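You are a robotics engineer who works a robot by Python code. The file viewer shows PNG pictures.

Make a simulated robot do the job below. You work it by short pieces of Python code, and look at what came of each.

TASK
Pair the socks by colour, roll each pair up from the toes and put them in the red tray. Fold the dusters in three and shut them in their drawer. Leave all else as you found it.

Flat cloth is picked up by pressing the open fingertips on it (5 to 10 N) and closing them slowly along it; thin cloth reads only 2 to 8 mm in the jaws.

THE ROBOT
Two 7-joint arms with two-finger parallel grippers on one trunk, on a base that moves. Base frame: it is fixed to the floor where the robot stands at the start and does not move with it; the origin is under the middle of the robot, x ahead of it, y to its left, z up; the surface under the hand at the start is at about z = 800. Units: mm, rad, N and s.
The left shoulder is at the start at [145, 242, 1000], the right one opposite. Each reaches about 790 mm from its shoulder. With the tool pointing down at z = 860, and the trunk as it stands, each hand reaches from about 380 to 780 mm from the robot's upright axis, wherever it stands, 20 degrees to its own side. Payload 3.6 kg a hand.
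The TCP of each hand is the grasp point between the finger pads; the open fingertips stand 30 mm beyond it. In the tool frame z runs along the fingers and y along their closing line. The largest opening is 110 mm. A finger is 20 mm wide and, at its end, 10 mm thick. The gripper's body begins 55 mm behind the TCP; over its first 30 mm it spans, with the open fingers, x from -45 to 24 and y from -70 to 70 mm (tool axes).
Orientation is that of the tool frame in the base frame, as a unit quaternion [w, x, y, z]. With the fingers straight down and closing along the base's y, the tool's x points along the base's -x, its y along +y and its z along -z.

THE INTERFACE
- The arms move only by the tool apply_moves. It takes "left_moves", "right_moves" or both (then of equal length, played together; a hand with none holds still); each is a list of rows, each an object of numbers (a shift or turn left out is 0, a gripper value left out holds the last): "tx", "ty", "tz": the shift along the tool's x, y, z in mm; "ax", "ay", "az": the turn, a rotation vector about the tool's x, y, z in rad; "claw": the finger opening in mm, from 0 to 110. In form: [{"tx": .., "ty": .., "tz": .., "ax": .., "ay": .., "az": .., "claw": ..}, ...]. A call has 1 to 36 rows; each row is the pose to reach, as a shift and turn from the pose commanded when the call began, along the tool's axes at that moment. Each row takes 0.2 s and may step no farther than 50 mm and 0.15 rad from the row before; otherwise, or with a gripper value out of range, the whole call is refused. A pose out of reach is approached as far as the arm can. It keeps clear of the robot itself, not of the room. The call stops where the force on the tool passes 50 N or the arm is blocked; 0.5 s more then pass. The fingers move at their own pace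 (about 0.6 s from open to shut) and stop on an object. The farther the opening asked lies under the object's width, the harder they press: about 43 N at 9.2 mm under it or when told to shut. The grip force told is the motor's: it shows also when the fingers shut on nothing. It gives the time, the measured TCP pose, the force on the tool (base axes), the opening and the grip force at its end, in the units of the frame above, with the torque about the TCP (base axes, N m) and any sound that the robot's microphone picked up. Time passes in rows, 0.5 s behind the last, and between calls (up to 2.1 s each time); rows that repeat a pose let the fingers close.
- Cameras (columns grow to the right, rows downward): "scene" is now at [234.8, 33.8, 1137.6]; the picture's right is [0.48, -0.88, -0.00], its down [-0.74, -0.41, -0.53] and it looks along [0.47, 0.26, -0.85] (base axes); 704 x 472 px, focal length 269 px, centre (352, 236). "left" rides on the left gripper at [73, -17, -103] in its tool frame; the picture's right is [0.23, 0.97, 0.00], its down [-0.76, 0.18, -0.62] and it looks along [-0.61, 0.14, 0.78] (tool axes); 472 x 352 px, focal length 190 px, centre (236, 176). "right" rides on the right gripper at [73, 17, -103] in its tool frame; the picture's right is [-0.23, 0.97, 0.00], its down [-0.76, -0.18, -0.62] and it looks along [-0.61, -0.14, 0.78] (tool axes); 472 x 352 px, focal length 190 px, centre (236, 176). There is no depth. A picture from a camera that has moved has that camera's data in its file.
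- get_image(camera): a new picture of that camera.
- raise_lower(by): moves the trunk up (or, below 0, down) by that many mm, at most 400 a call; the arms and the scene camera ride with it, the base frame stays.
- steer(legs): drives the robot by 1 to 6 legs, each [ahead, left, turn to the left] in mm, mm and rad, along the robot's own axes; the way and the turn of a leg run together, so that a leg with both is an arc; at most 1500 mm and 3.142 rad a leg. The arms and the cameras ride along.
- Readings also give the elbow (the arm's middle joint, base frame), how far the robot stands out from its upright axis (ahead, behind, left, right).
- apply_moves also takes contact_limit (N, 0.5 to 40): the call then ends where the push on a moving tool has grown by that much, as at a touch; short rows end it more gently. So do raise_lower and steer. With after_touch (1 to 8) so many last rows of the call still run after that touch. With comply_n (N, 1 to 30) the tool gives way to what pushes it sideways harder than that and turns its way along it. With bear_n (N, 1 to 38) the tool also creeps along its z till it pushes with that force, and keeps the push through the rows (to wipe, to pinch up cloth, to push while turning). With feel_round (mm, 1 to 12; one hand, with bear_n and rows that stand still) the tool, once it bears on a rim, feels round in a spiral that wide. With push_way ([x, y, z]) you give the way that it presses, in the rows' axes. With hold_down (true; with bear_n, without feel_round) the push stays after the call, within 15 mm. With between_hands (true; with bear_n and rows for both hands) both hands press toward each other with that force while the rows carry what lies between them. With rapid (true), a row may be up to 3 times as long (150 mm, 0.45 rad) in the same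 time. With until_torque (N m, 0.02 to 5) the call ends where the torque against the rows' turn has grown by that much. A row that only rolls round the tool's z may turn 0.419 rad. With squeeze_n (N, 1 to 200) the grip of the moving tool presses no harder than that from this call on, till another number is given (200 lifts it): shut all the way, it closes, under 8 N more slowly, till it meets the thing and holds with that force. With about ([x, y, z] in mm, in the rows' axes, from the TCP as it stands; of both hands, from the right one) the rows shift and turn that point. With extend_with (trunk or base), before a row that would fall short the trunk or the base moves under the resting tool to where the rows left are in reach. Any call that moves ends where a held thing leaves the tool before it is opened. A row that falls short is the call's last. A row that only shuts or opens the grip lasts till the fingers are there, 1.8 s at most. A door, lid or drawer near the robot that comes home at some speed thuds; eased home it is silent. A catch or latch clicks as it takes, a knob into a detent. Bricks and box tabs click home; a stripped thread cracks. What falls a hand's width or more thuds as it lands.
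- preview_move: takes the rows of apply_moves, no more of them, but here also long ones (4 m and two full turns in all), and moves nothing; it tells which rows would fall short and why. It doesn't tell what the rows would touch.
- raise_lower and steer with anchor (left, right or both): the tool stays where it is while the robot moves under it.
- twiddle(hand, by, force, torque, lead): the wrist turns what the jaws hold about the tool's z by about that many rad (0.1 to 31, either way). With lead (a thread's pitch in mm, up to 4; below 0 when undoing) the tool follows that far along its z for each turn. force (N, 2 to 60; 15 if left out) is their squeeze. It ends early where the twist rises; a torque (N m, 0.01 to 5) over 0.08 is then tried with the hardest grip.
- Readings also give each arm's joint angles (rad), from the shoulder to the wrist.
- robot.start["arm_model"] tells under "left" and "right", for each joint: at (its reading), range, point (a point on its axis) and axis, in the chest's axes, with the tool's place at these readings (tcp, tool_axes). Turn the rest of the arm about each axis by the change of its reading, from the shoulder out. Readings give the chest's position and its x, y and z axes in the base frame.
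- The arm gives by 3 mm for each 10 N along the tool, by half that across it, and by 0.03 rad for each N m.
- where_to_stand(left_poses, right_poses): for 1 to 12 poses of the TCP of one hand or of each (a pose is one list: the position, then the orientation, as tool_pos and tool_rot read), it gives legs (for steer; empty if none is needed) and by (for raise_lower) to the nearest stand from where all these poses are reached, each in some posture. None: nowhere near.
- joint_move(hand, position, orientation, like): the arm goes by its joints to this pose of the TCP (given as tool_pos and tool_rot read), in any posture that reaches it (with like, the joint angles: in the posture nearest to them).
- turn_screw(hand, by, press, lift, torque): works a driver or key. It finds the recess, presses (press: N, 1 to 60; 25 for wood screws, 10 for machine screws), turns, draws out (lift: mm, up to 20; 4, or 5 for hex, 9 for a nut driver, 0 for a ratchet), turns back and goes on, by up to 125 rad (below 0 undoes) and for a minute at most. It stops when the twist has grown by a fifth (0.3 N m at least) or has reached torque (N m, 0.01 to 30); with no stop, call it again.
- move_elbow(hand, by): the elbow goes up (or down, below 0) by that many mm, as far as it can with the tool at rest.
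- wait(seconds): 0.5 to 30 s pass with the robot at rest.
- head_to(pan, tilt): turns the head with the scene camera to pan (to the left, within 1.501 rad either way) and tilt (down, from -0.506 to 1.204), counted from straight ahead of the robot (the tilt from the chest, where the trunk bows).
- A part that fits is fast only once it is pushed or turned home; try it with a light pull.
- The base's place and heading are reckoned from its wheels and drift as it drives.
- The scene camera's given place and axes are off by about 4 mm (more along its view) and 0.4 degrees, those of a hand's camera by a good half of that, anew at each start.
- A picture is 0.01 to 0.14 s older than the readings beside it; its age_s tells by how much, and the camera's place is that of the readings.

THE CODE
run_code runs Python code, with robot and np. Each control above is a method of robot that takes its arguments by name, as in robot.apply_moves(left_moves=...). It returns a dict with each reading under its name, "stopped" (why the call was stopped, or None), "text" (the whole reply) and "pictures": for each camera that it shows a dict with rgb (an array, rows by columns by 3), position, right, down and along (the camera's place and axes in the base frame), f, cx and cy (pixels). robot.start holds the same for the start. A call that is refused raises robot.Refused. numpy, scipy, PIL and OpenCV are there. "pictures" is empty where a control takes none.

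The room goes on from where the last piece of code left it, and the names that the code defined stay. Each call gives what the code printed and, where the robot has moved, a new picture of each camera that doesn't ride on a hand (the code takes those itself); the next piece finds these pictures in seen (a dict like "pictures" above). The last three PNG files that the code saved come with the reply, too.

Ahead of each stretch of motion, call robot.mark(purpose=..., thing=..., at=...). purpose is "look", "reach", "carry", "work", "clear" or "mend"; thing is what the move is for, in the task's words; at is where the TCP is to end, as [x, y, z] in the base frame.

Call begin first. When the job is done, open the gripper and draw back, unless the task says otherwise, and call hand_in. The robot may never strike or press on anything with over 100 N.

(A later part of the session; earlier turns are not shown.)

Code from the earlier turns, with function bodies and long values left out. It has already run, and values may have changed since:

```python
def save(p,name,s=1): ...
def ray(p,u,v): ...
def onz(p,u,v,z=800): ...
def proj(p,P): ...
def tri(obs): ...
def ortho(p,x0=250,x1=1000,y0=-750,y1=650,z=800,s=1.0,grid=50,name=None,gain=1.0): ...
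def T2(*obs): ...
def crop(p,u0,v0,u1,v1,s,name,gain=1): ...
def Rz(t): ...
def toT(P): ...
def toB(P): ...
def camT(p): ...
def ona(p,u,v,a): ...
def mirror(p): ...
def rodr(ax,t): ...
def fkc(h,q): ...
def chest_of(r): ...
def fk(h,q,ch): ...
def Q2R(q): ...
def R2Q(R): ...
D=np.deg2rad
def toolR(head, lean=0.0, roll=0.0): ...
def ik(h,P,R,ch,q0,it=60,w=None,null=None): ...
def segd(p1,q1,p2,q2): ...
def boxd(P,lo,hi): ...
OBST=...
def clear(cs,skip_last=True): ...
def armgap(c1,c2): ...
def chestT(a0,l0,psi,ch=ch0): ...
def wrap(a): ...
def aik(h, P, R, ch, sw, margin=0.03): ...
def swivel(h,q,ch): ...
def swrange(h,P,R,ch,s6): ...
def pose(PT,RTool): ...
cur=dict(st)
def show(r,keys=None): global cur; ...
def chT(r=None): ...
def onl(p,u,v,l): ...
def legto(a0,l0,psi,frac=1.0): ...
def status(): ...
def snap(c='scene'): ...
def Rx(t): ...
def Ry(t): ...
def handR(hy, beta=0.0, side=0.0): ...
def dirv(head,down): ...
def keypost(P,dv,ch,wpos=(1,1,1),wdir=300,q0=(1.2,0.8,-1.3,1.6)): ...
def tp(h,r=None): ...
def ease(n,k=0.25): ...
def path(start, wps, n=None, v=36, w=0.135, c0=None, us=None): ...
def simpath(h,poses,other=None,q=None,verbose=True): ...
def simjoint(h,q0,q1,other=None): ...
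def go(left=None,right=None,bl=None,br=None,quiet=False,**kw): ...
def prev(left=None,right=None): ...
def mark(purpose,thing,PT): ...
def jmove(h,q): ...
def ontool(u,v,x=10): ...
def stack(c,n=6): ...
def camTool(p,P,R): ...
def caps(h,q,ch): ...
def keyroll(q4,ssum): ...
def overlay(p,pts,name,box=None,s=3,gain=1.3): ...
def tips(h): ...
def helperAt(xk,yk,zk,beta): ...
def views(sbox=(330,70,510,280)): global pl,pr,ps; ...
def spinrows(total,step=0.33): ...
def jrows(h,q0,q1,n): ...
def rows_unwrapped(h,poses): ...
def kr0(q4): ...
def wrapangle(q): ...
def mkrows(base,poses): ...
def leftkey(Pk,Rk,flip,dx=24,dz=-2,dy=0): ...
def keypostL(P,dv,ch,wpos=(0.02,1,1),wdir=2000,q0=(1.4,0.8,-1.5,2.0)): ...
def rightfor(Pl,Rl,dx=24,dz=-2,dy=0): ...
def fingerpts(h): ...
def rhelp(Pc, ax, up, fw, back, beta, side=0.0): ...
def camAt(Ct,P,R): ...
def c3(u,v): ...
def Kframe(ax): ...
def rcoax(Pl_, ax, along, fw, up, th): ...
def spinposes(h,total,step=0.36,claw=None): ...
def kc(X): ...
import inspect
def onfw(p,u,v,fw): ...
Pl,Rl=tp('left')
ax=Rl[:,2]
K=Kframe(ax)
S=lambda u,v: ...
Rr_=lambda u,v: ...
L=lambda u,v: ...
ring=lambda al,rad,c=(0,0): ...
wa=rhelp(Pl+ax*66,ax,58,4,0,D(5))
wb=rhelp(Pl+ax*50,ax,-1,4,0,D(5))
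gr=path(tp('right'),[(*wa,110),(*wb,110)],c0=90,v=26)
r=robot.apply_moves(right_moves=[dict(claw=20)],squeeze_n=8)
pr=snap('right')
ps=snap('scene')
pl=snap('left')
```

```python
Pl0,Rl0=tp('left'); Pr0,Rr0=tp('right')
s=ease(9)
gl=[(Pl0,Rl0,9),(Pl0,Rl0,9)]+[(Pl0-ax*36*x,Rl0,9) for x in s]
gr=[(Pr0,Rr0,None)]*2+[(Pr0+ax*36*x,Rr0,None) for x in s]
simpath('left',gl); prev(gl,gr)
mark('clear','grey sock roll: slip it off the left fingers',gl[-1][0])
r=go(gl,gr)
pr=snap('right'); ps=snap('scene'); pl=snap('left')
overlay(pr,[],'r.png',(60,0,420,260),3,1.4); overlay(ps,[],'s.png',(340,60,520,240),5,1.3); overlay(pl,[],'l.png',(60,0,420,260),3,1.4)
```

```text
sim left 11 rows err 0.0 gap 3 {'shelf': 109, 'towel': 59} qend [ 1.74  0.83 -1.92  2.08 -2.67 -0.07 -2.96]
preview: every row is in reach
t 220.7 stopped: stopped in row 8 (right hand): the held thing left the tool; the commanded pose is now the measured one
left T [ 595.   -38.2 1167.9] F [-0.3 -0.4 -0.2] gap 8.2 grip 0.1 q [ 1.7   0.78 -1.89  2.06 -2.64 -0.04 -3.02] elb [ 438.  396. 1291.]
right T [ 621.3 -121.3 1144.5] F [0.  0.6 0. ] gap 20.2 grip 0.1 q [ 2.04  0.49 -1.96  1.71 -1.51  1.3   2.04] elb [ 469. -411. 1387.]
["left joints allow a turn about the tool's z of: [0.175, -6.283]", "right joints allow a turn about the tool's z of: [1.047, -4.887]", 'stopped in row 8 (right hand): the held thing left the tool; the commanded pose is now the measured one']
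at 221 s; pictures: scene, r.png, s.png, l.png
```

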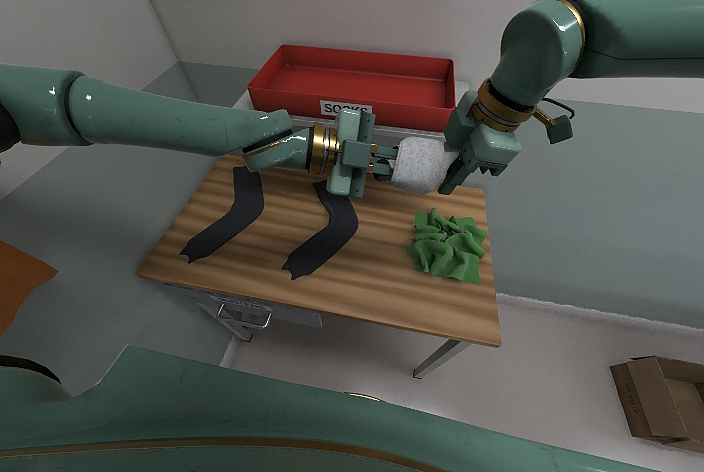

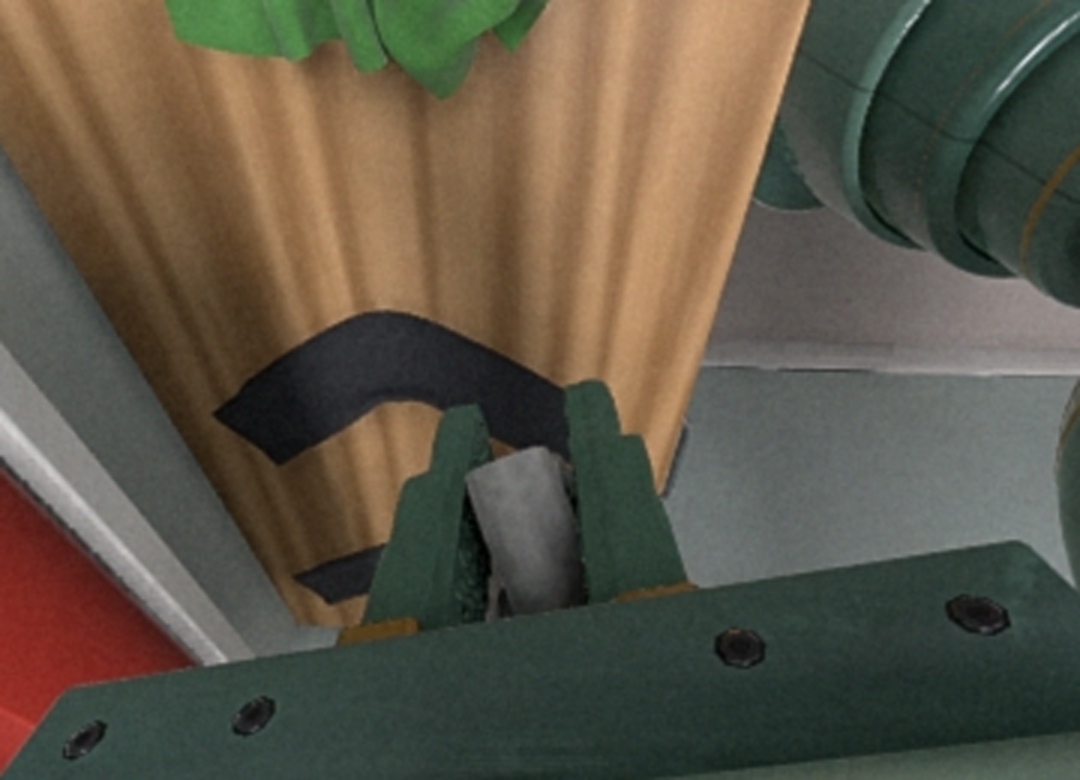

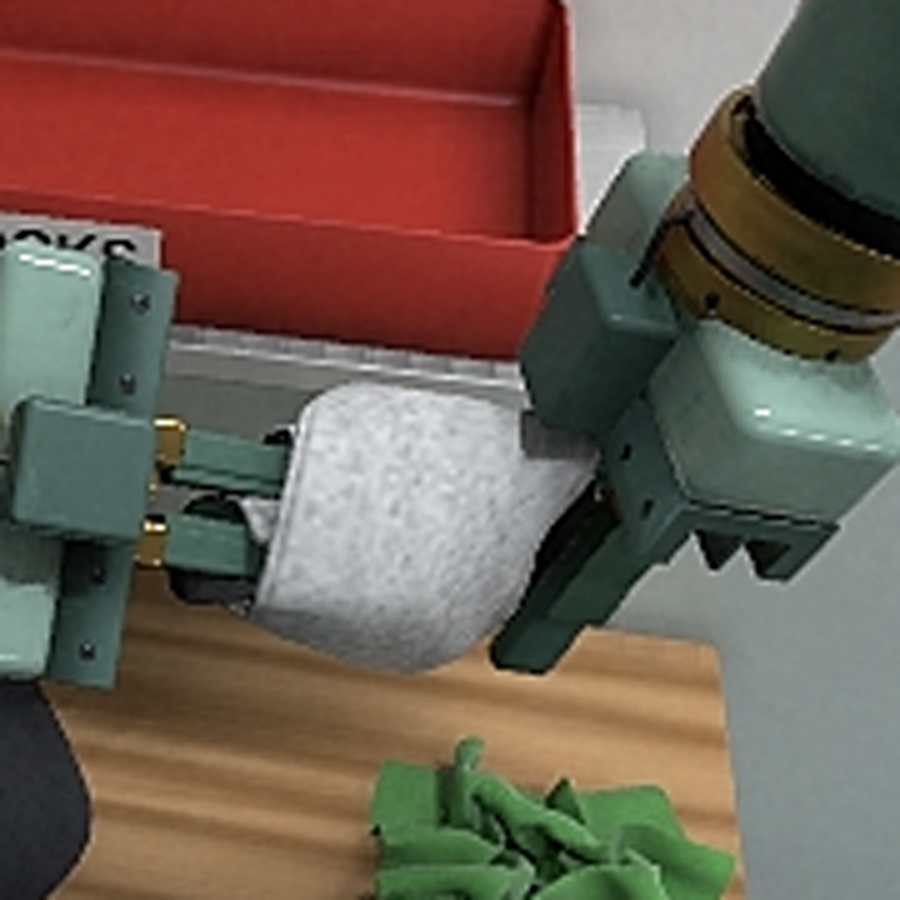

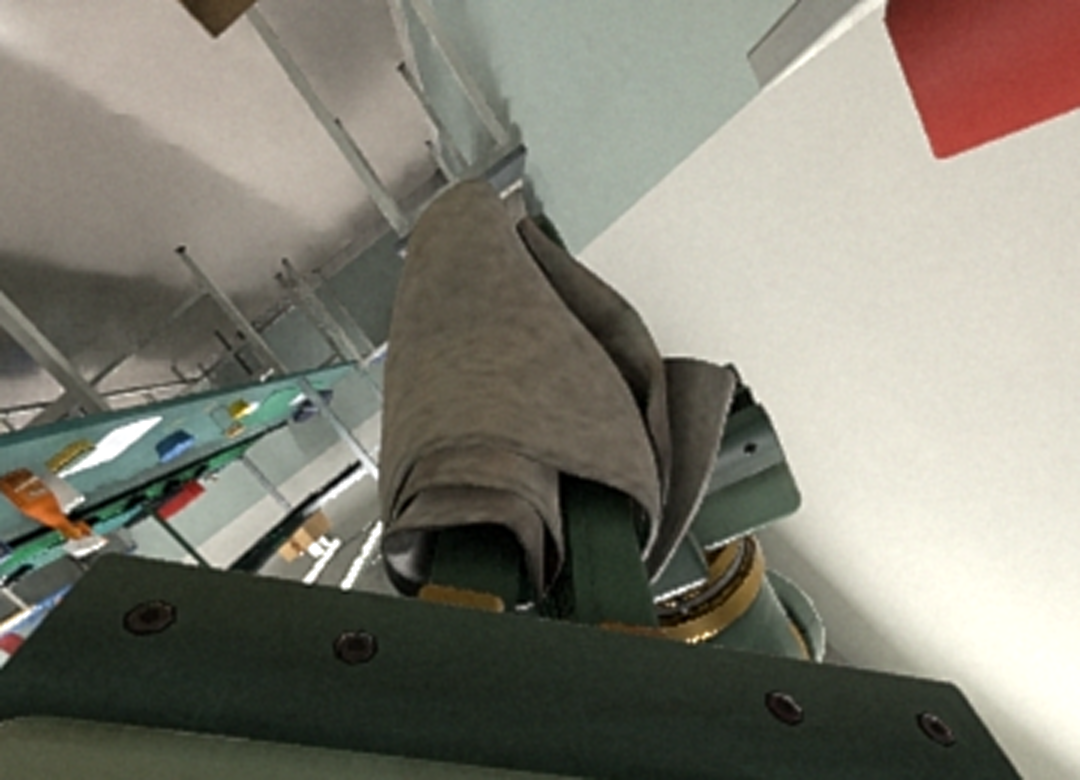

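```python
Pl,Rl=tp('left'); ax=Rl[:,2]; K=Kframe(ax); Pr0,Rr0=tp('right'); print(kc(Pr0))
wb=rhelp(Pl+ax*57,ax,-1,2,0,D(5))
mark('mend','grey sock roll: grip again',wb[0])
gr=[(Pr0,Rr0,55),(Pr0,Rr0,84)]+path((Pr0,Rr0),[(*wb,84)],n=4,c0=84)
r=go(None,gr)
pr=snap('right'); ps=snap('scene'); pl=snap('left')
overlay(pr,[],'r.png',(60,0,420,260),3,1.4); overlay(ps,[],'s.png',(340,60,520,240),5,1.3); overlay(pl,[],'l.png',(60,0,420,260),3,1.4)
```

```text
[90.2  3.9 -1.8]
t 222.9 stopped: None
left T [ 595.2  -38.5 1167.6] F [-0.1 -0.3 -0.3] gap 8.2 grip 0.1 q [ 1.7   0.78 -1.89  2.05 -2.64 -0.04 -3.02] elb [ 439.  397. 1291.]
right T [ 611.   -91.5 1153.4] F [-0.1  0.3 -0.2] gap 84.2 grip 0.1 q [ 2.05  0.43 -1.93  1.72 -1.51  1.3   2.11] elb [ 475. -391. 1393.]
["right joints allow a turn about the tool's z of: [0.873, -5.061]"]
at 223 s; pictures: scene, r.png, s.png, l.png
```

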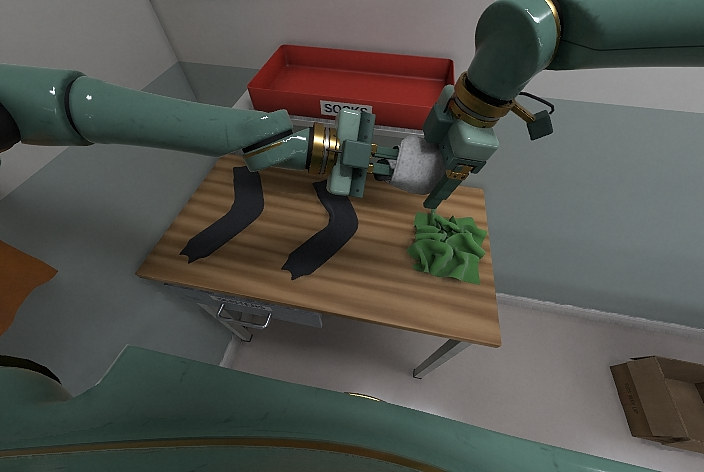

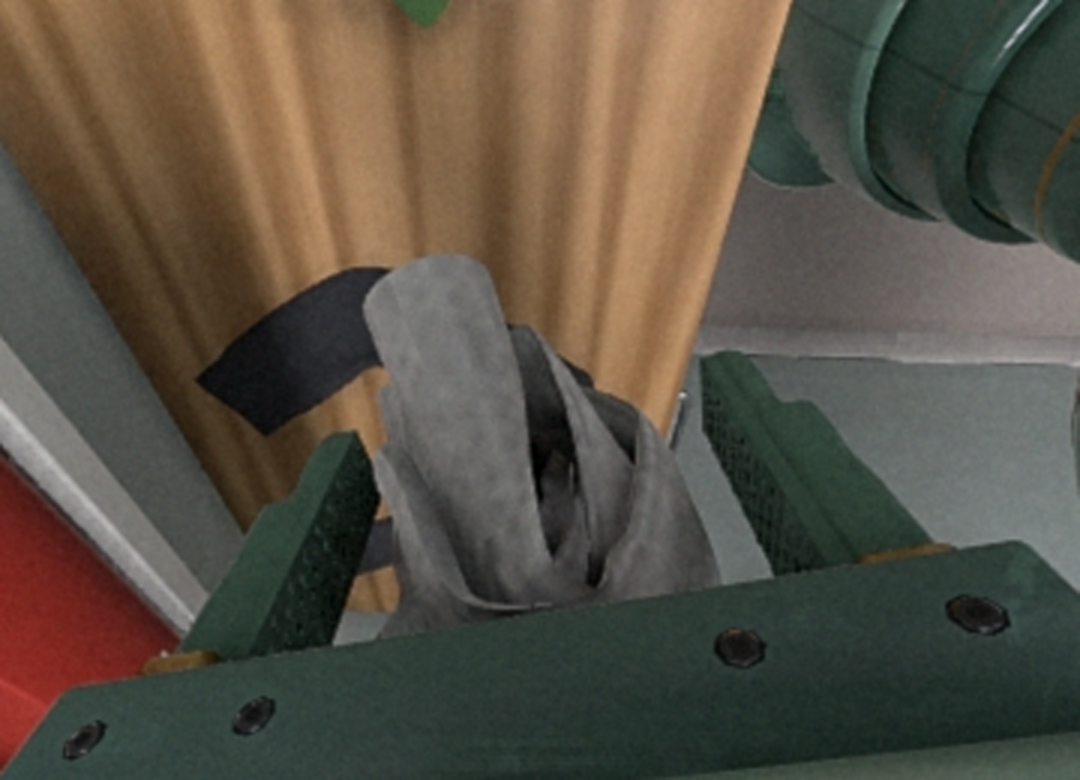

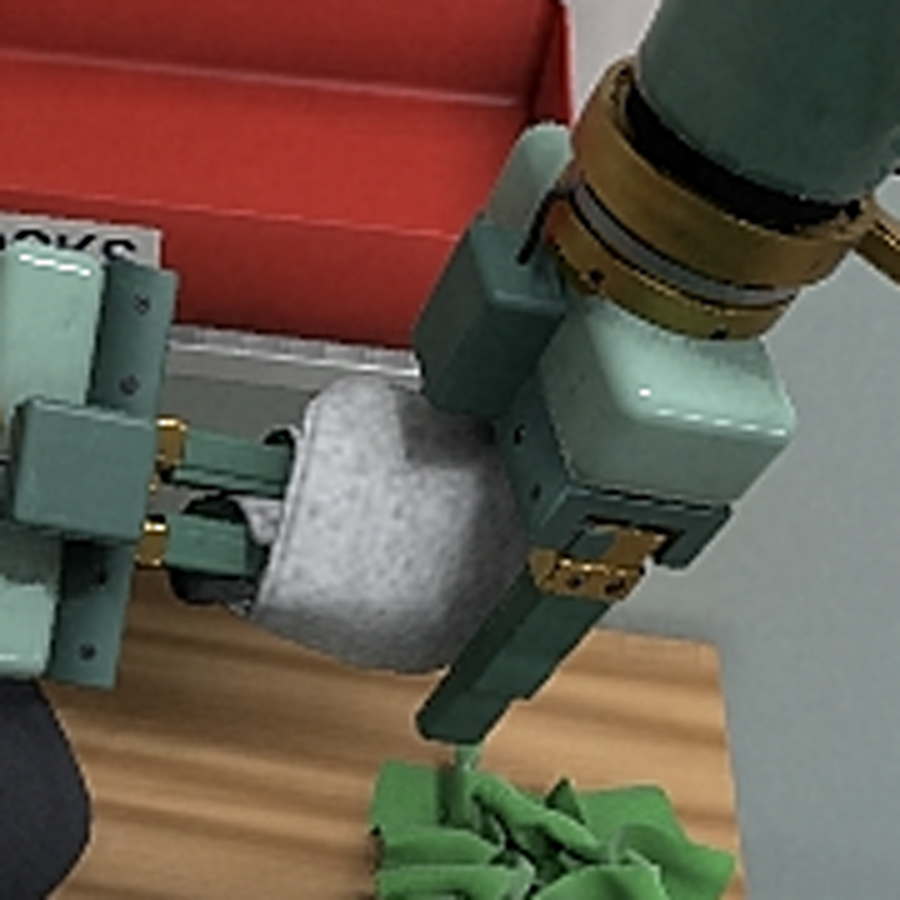

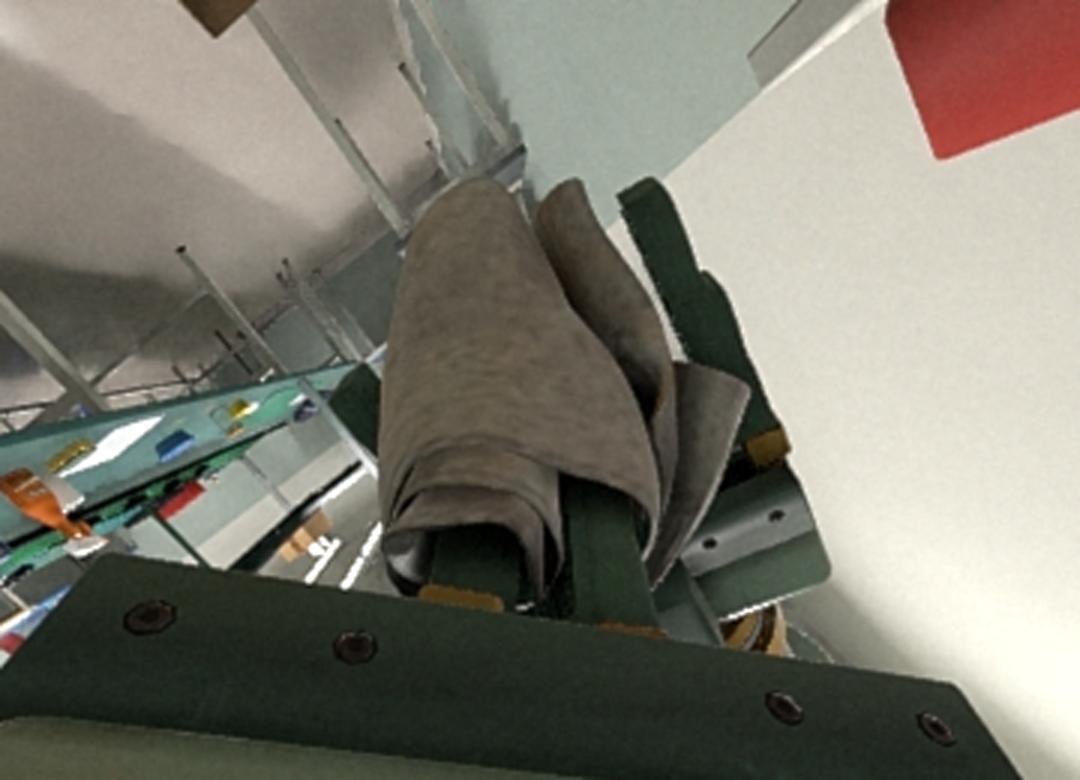

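```python
r=robot.apply_moves(right_moves=[dict(claw=3)],squeeze_n=10); show(r)
pr=snap('right'); ps=snap('scene'); pl=snap('left')
overlay(pr,[],'r.png',(60,0,420,260),3,1.4); overlay(ps,[],'s.png',(340,60,520,240),5,1.3); overlay(pl,[],'l.png',(60,0,420,260),3,1.4)
```

```text
t 227.6 stopped: None
left T [ 595.6  -38.2 1167.7] F [ 1.9  0.1 -0.3] gap 7.8 grip 0.1 q [ 1.7   0.78 -1.89  2.05 -2.64 -0.04 -3.02] elb [ 439.  397. 1291.]
right T [ 611.4  -91.3 1152.9] F [-2.  -0.2 -0.2] gap 20.6 grip 6.3 q [ 2.05  0.42 -1.93  1.71 -1.51  1.3   2.11] elb [ 475. -391. 1392.]
["right joints allow a turn about the tool's z of: [0.873, -5.061]"]
at 228 s; pictures: scene, r.png, s.png, l.png
```

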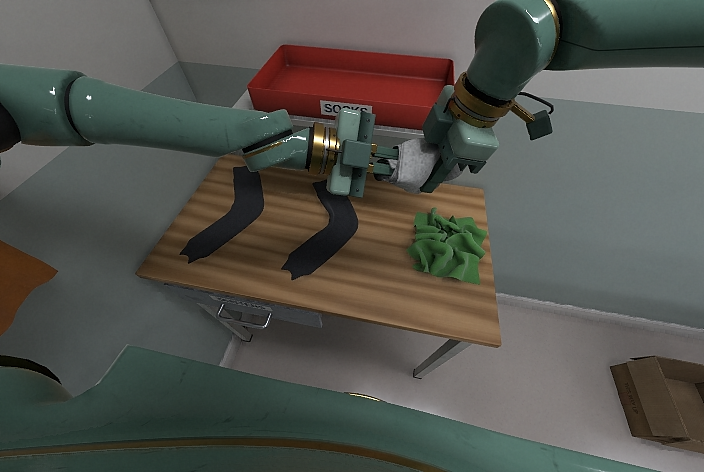

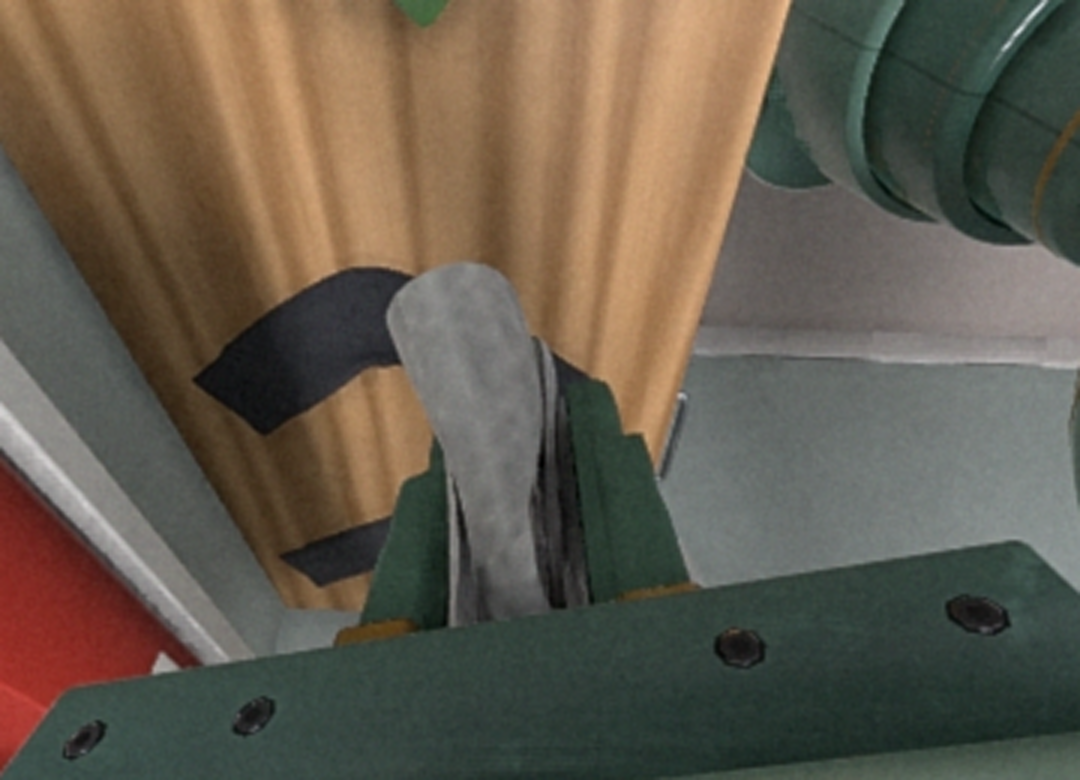

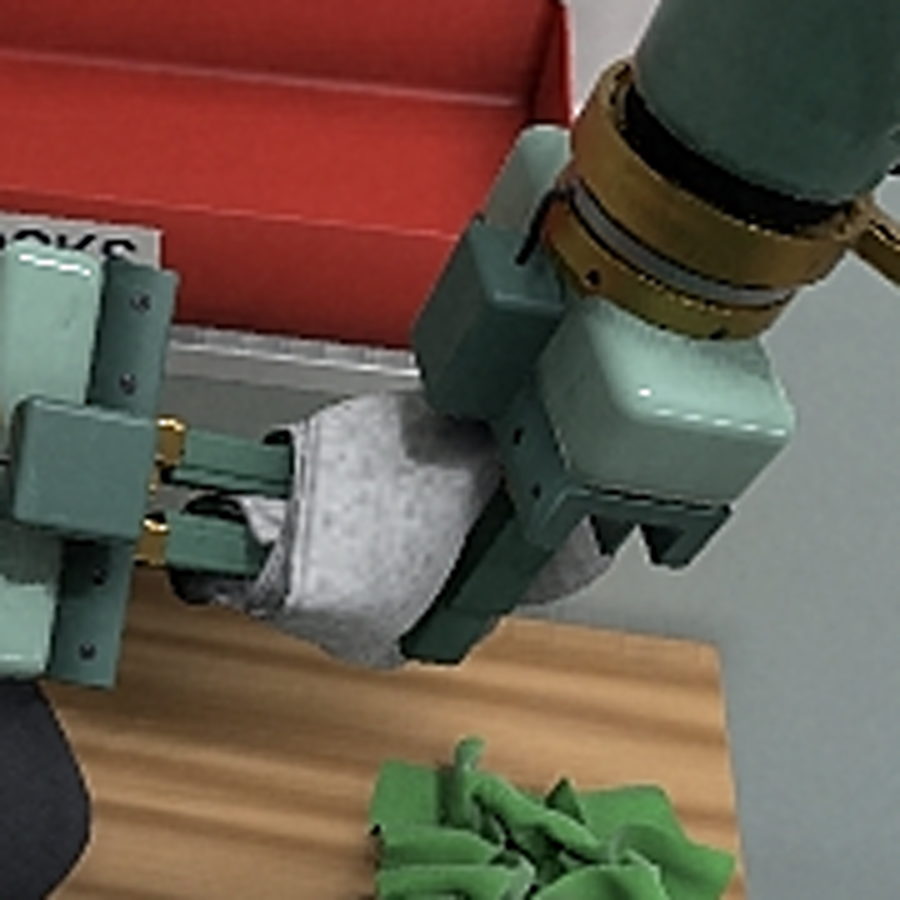

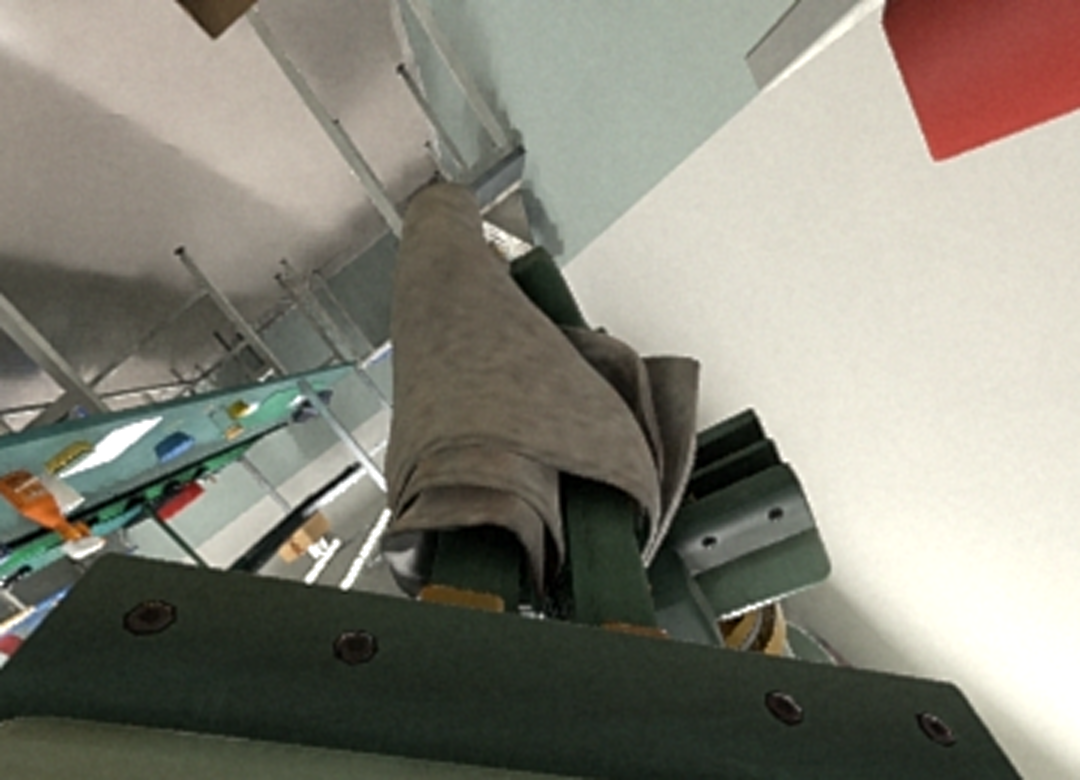

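```python
Pl0,Rl0=tp('left'); Pr0,Rr0=tp('right')
s=ease(12)
gl=[(Pl0-ax*18*x,Rl0,None) for x in s]
gr=[(Pr0+ax*48*x,Rr0,None) for x in s]
mark('carry','grey sock roll: off the left fingers',gr[-1][0])
r=go(gl,gr,contact_limit=8)
pr=snap('right'); ps=snap('scene'); pl=snap('left')
overlay(pr,[],'r.png',(60,0,420,260),3,1.4); overlay(ps,[],'s.png',(340,60,520,240),5,1.3); overlay(pl,[],'l.png',(60,0,420,260),3,1.4)
```

```text
t 231.1 stopped: None
left T [ 590.5  -21.6 1172.4] F [ 0.3 -2.   0.1] gap 8.2 grip 0.1 q [ 1.75  0.83 -1.93  2.09 -2.63 -0.08 -3.  ] elb [ 428.  409. 1300.]
right T [ 622.7 -135.8 1141.7] F [-0.9  1.6 -0.5] gap 5.0 grip 7.6 q [ 2.03  0.53 -1.97  1.73 -1.52  1.3   2.02] elb [ 464. -423. 1384.]
["left joints allow a turn about the tool's z of: [0.175, -6.283]", "right joints allow a turn about the tool's z of: [1.047, -4.887]"]
at 231 s; pictures: scene, r.png, s.png, l.png
```

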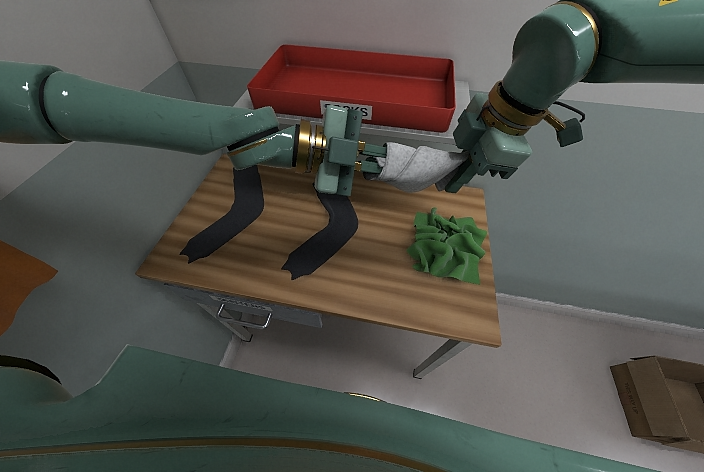

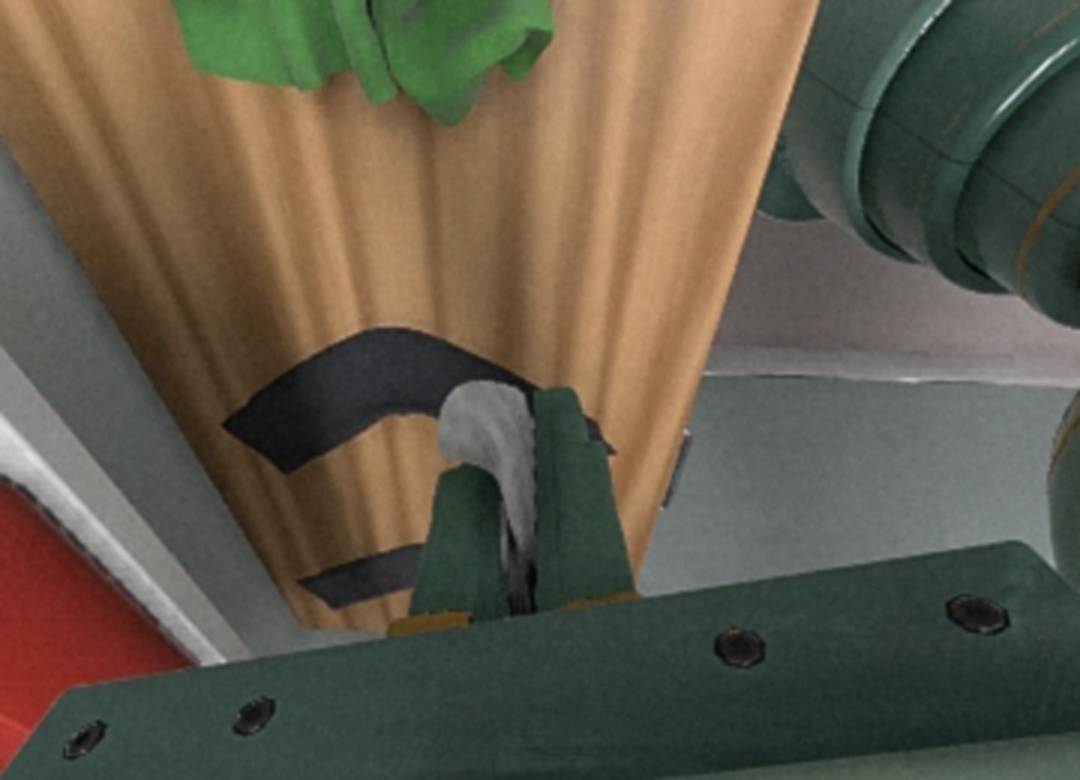

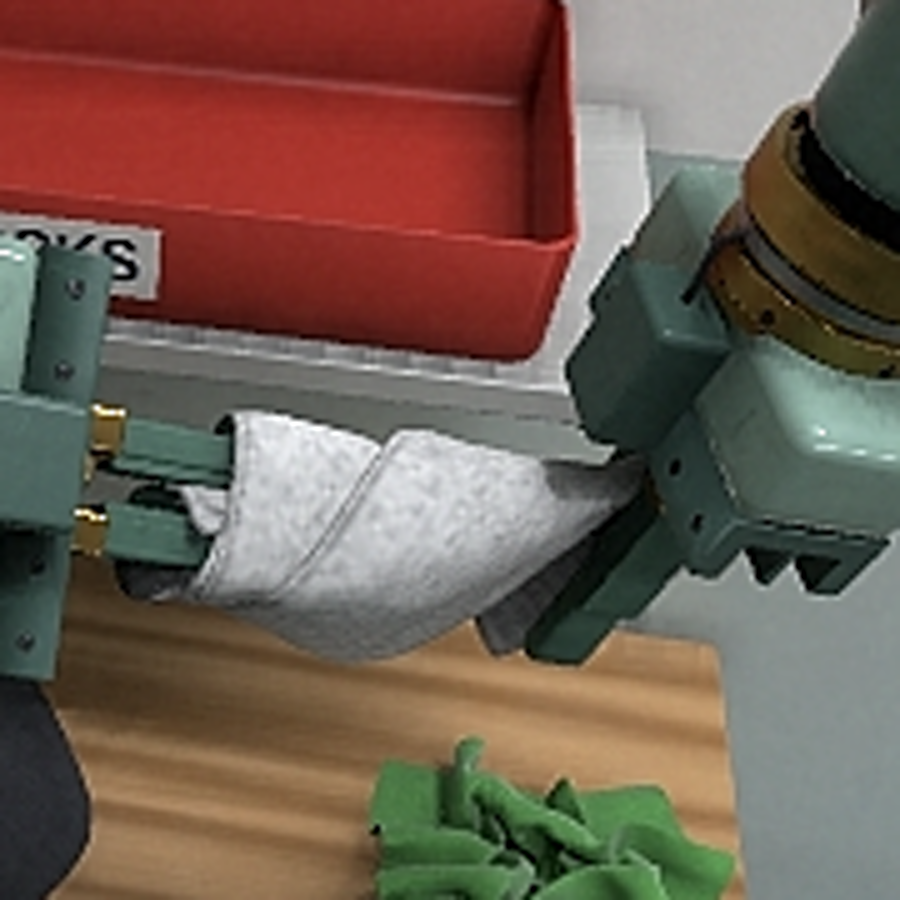

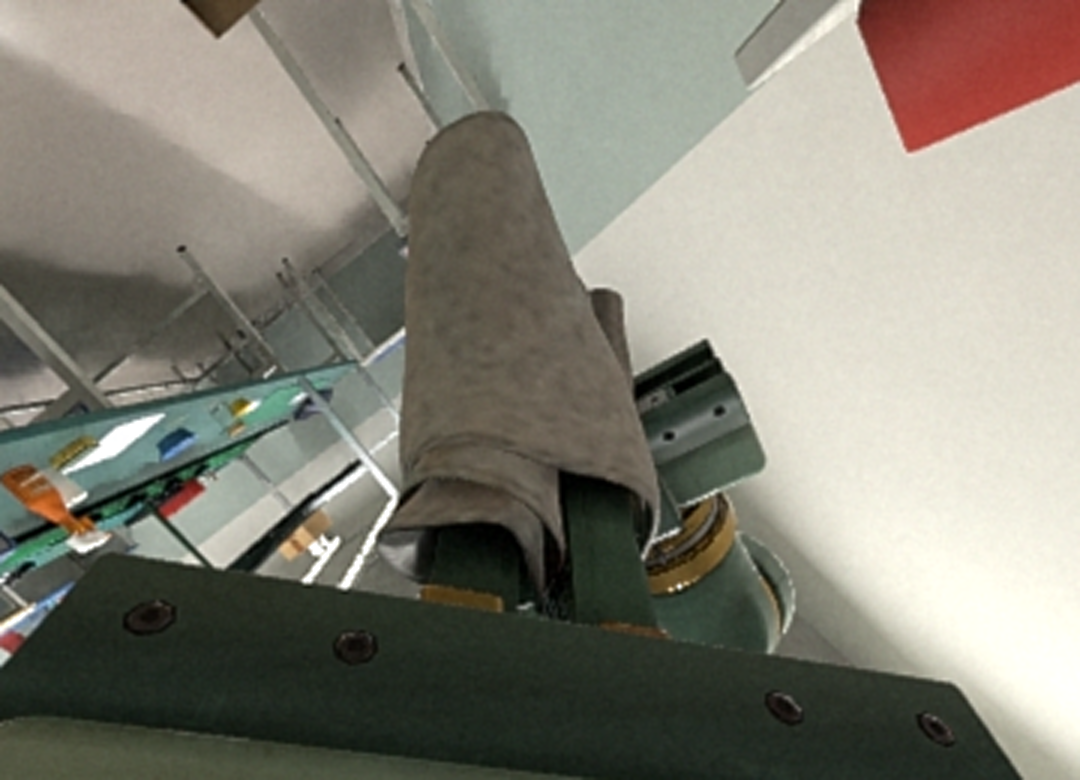

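```python
Pl,Rl=tp('left'); ax=Rl[:,2]; K=Kframe(ax); Pr0,Rr0=tp('right'); print(kc(Pr0))
s=ease(8)
gl=[(Pl+ax*18*x,Rl,None) for x in s]
gr=[(Pr0+(-ax*42+K[:,1]*22+K[:,2]*4)*x,Rr0,None) for x in s]
mark('mend','grey sock roll: slide the outer turn back',gr[-1][0])
r=go(gl,gr)
def v3(box=(340,60,520,240)):
    global pr,ps,pl
    pr=snap('right'); ps=snap('scene'); pl=snap('left')
    overlay(pr,[],'r.png',(60,0,420,260),3,1.4); overlay(ps,[],'s.png',box,5,1.3); overlay(pl,[],'l.png',(60,0,420,260),3,1.4)
v3()
```

```text
[122.6   1.5  -1.3]
t 233.4 stopped: None
left T [ 595.4  -37.  1168.5] F [-1.1  2.1  0.7] gap 8.2 grip 0.0 q [ 1.7   0.78 -1.89  2.05 -2.64 -0.05 -3.01] elb [ 438.  397. 1292.]
right T [ 634.8  -92.6 1155.6] F [ 0.8 -2.2 -0.8] gap 5.0 grip 7.1 q [ 2.02  0.4  -1.93  1.61 -1.5   1.34  2.02] elb [ 480. -383. 1388.]
["left joints allow a turn about the tool's z of: [0.175, -6.283]", "right joints allow a turn about the tool's z of: [1.047, -4.887]"]
at 233 s; pictures: scene, r.png, s.png, l.png
```

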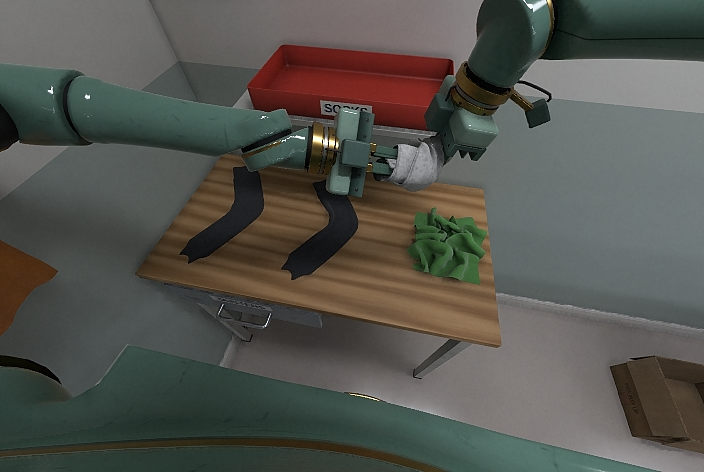

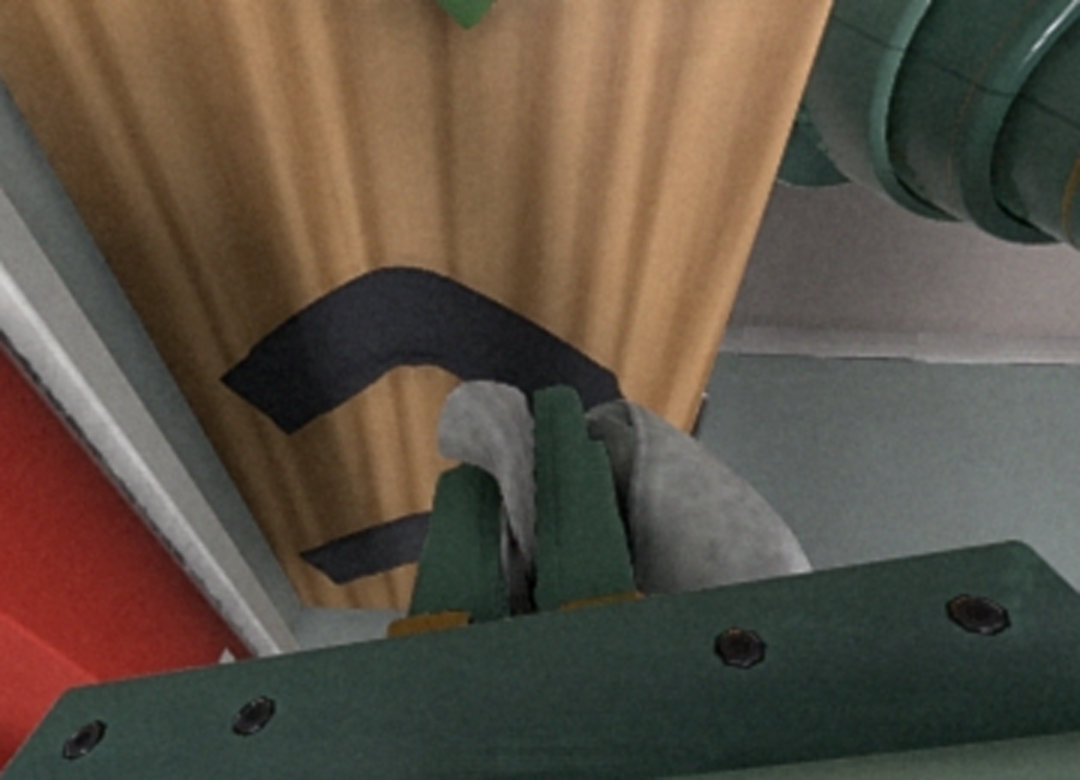

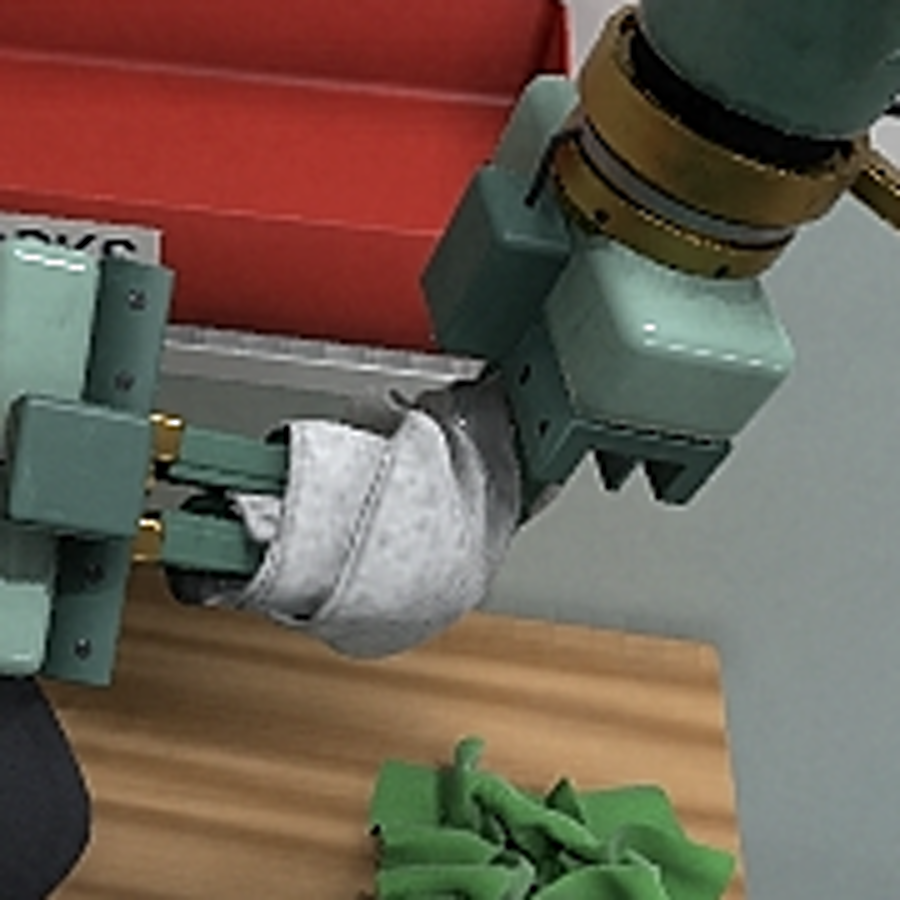

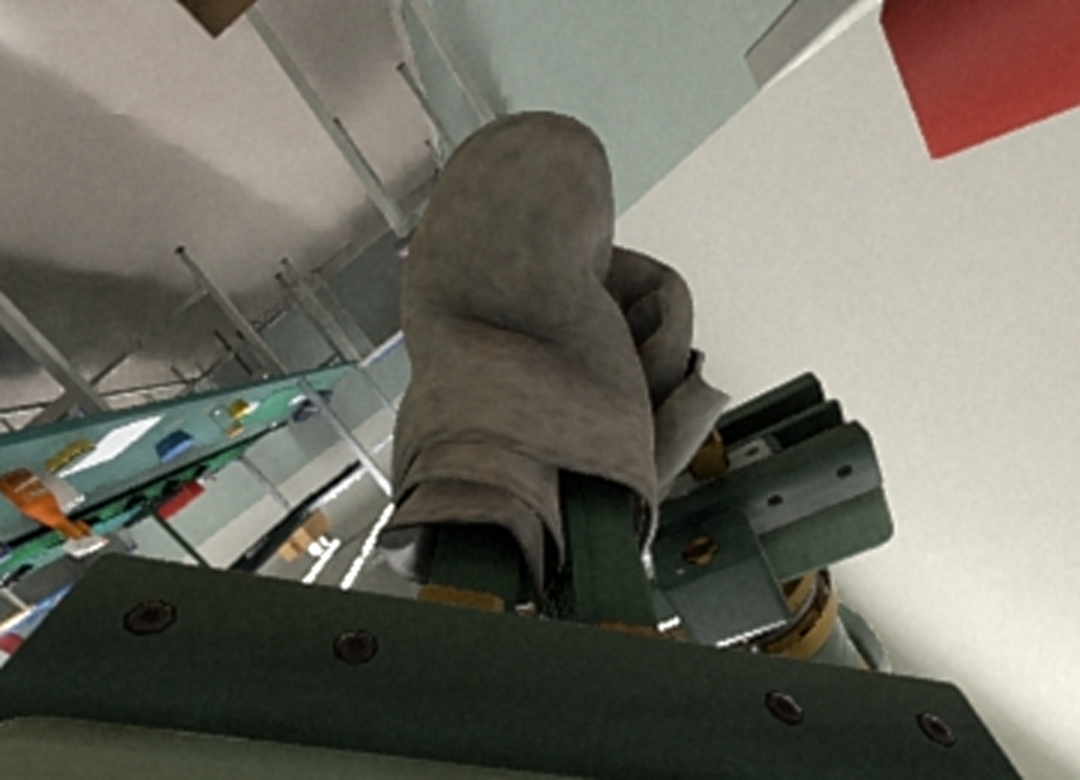

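```python
Pl,Rl=tp('left'); ax=Rl[:,2]; K=Kframe(ax); Pr0,Rr0=tp('right')
ch=chT(); q0=np.array(cur['left_joint angles']); q1=np.r_[1.28,0.8,-1.43,2.12,q0[4],0,q0[6]]
jr=jrows('left',q0,q1,6)
p,R,_,_=fk('left',q1,ch); print(p,R[:,2])
axL=dirv(D(-75),0); Pw=np.array([574,-54,1207.])
wait_=rhelp(Pw+axL*160,axL,10,0,0,D(12))
gr=[(Pr0,Rr0,28)]+path((Pr0,Rr0),[(Pr0+ax*45+K[:,1]*8+K[:,2]*12,Rr0,40),(*wait_,84)],c0=28,n=9)
gl=[(Pl,Rl,None)]*4+jr
print(len(gl),len(gr)); simpath('right',gr); prev(gl,gr)
mark('mend','grey sock roll: let the cuffs go',wait_[0])
r=go(gl,gr); v3((320,60,520,260))
```

```text
[ 577.75321509  -52.47984993 1209.83447725] [ 0.27042214 -0.96239839  0.02576848]
10 10
sim right 10 rows err 0.0 gap 23 {'shelf': 80, 'tray': 65} qend [ 2.32  0.65 -2.06  1.88 -1.66  1.48  1.97]
preview: every row is in reach
t 236.1 stopped: None
left T [ 577.2  -54.3 1208.8] F [-0.6 -0.7 -0.2] gap 8.3 grip 0.2 q [ 1.27  0.8  -1.43  2.12 -2.63  0.01 -3.03] elb [ 421.  400. 1205.]
right T [ 614.1 -208.3 1217. ] F [ 0.3  0.8 -0.2] gap 83.8 grip 0.1 q [ 2.33  0.65 -2.07  1.89 -1.66  1.47  1.99] elb [ 412. -454. 1444.]
["left joints allow a turn about the tool's z of: [0.175, -6.283]", "right joints allow a turn about the tool's z of: [1.047, -4.887]"]
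at 236 s; pictures: scene, r.png, s.png, l.png
```

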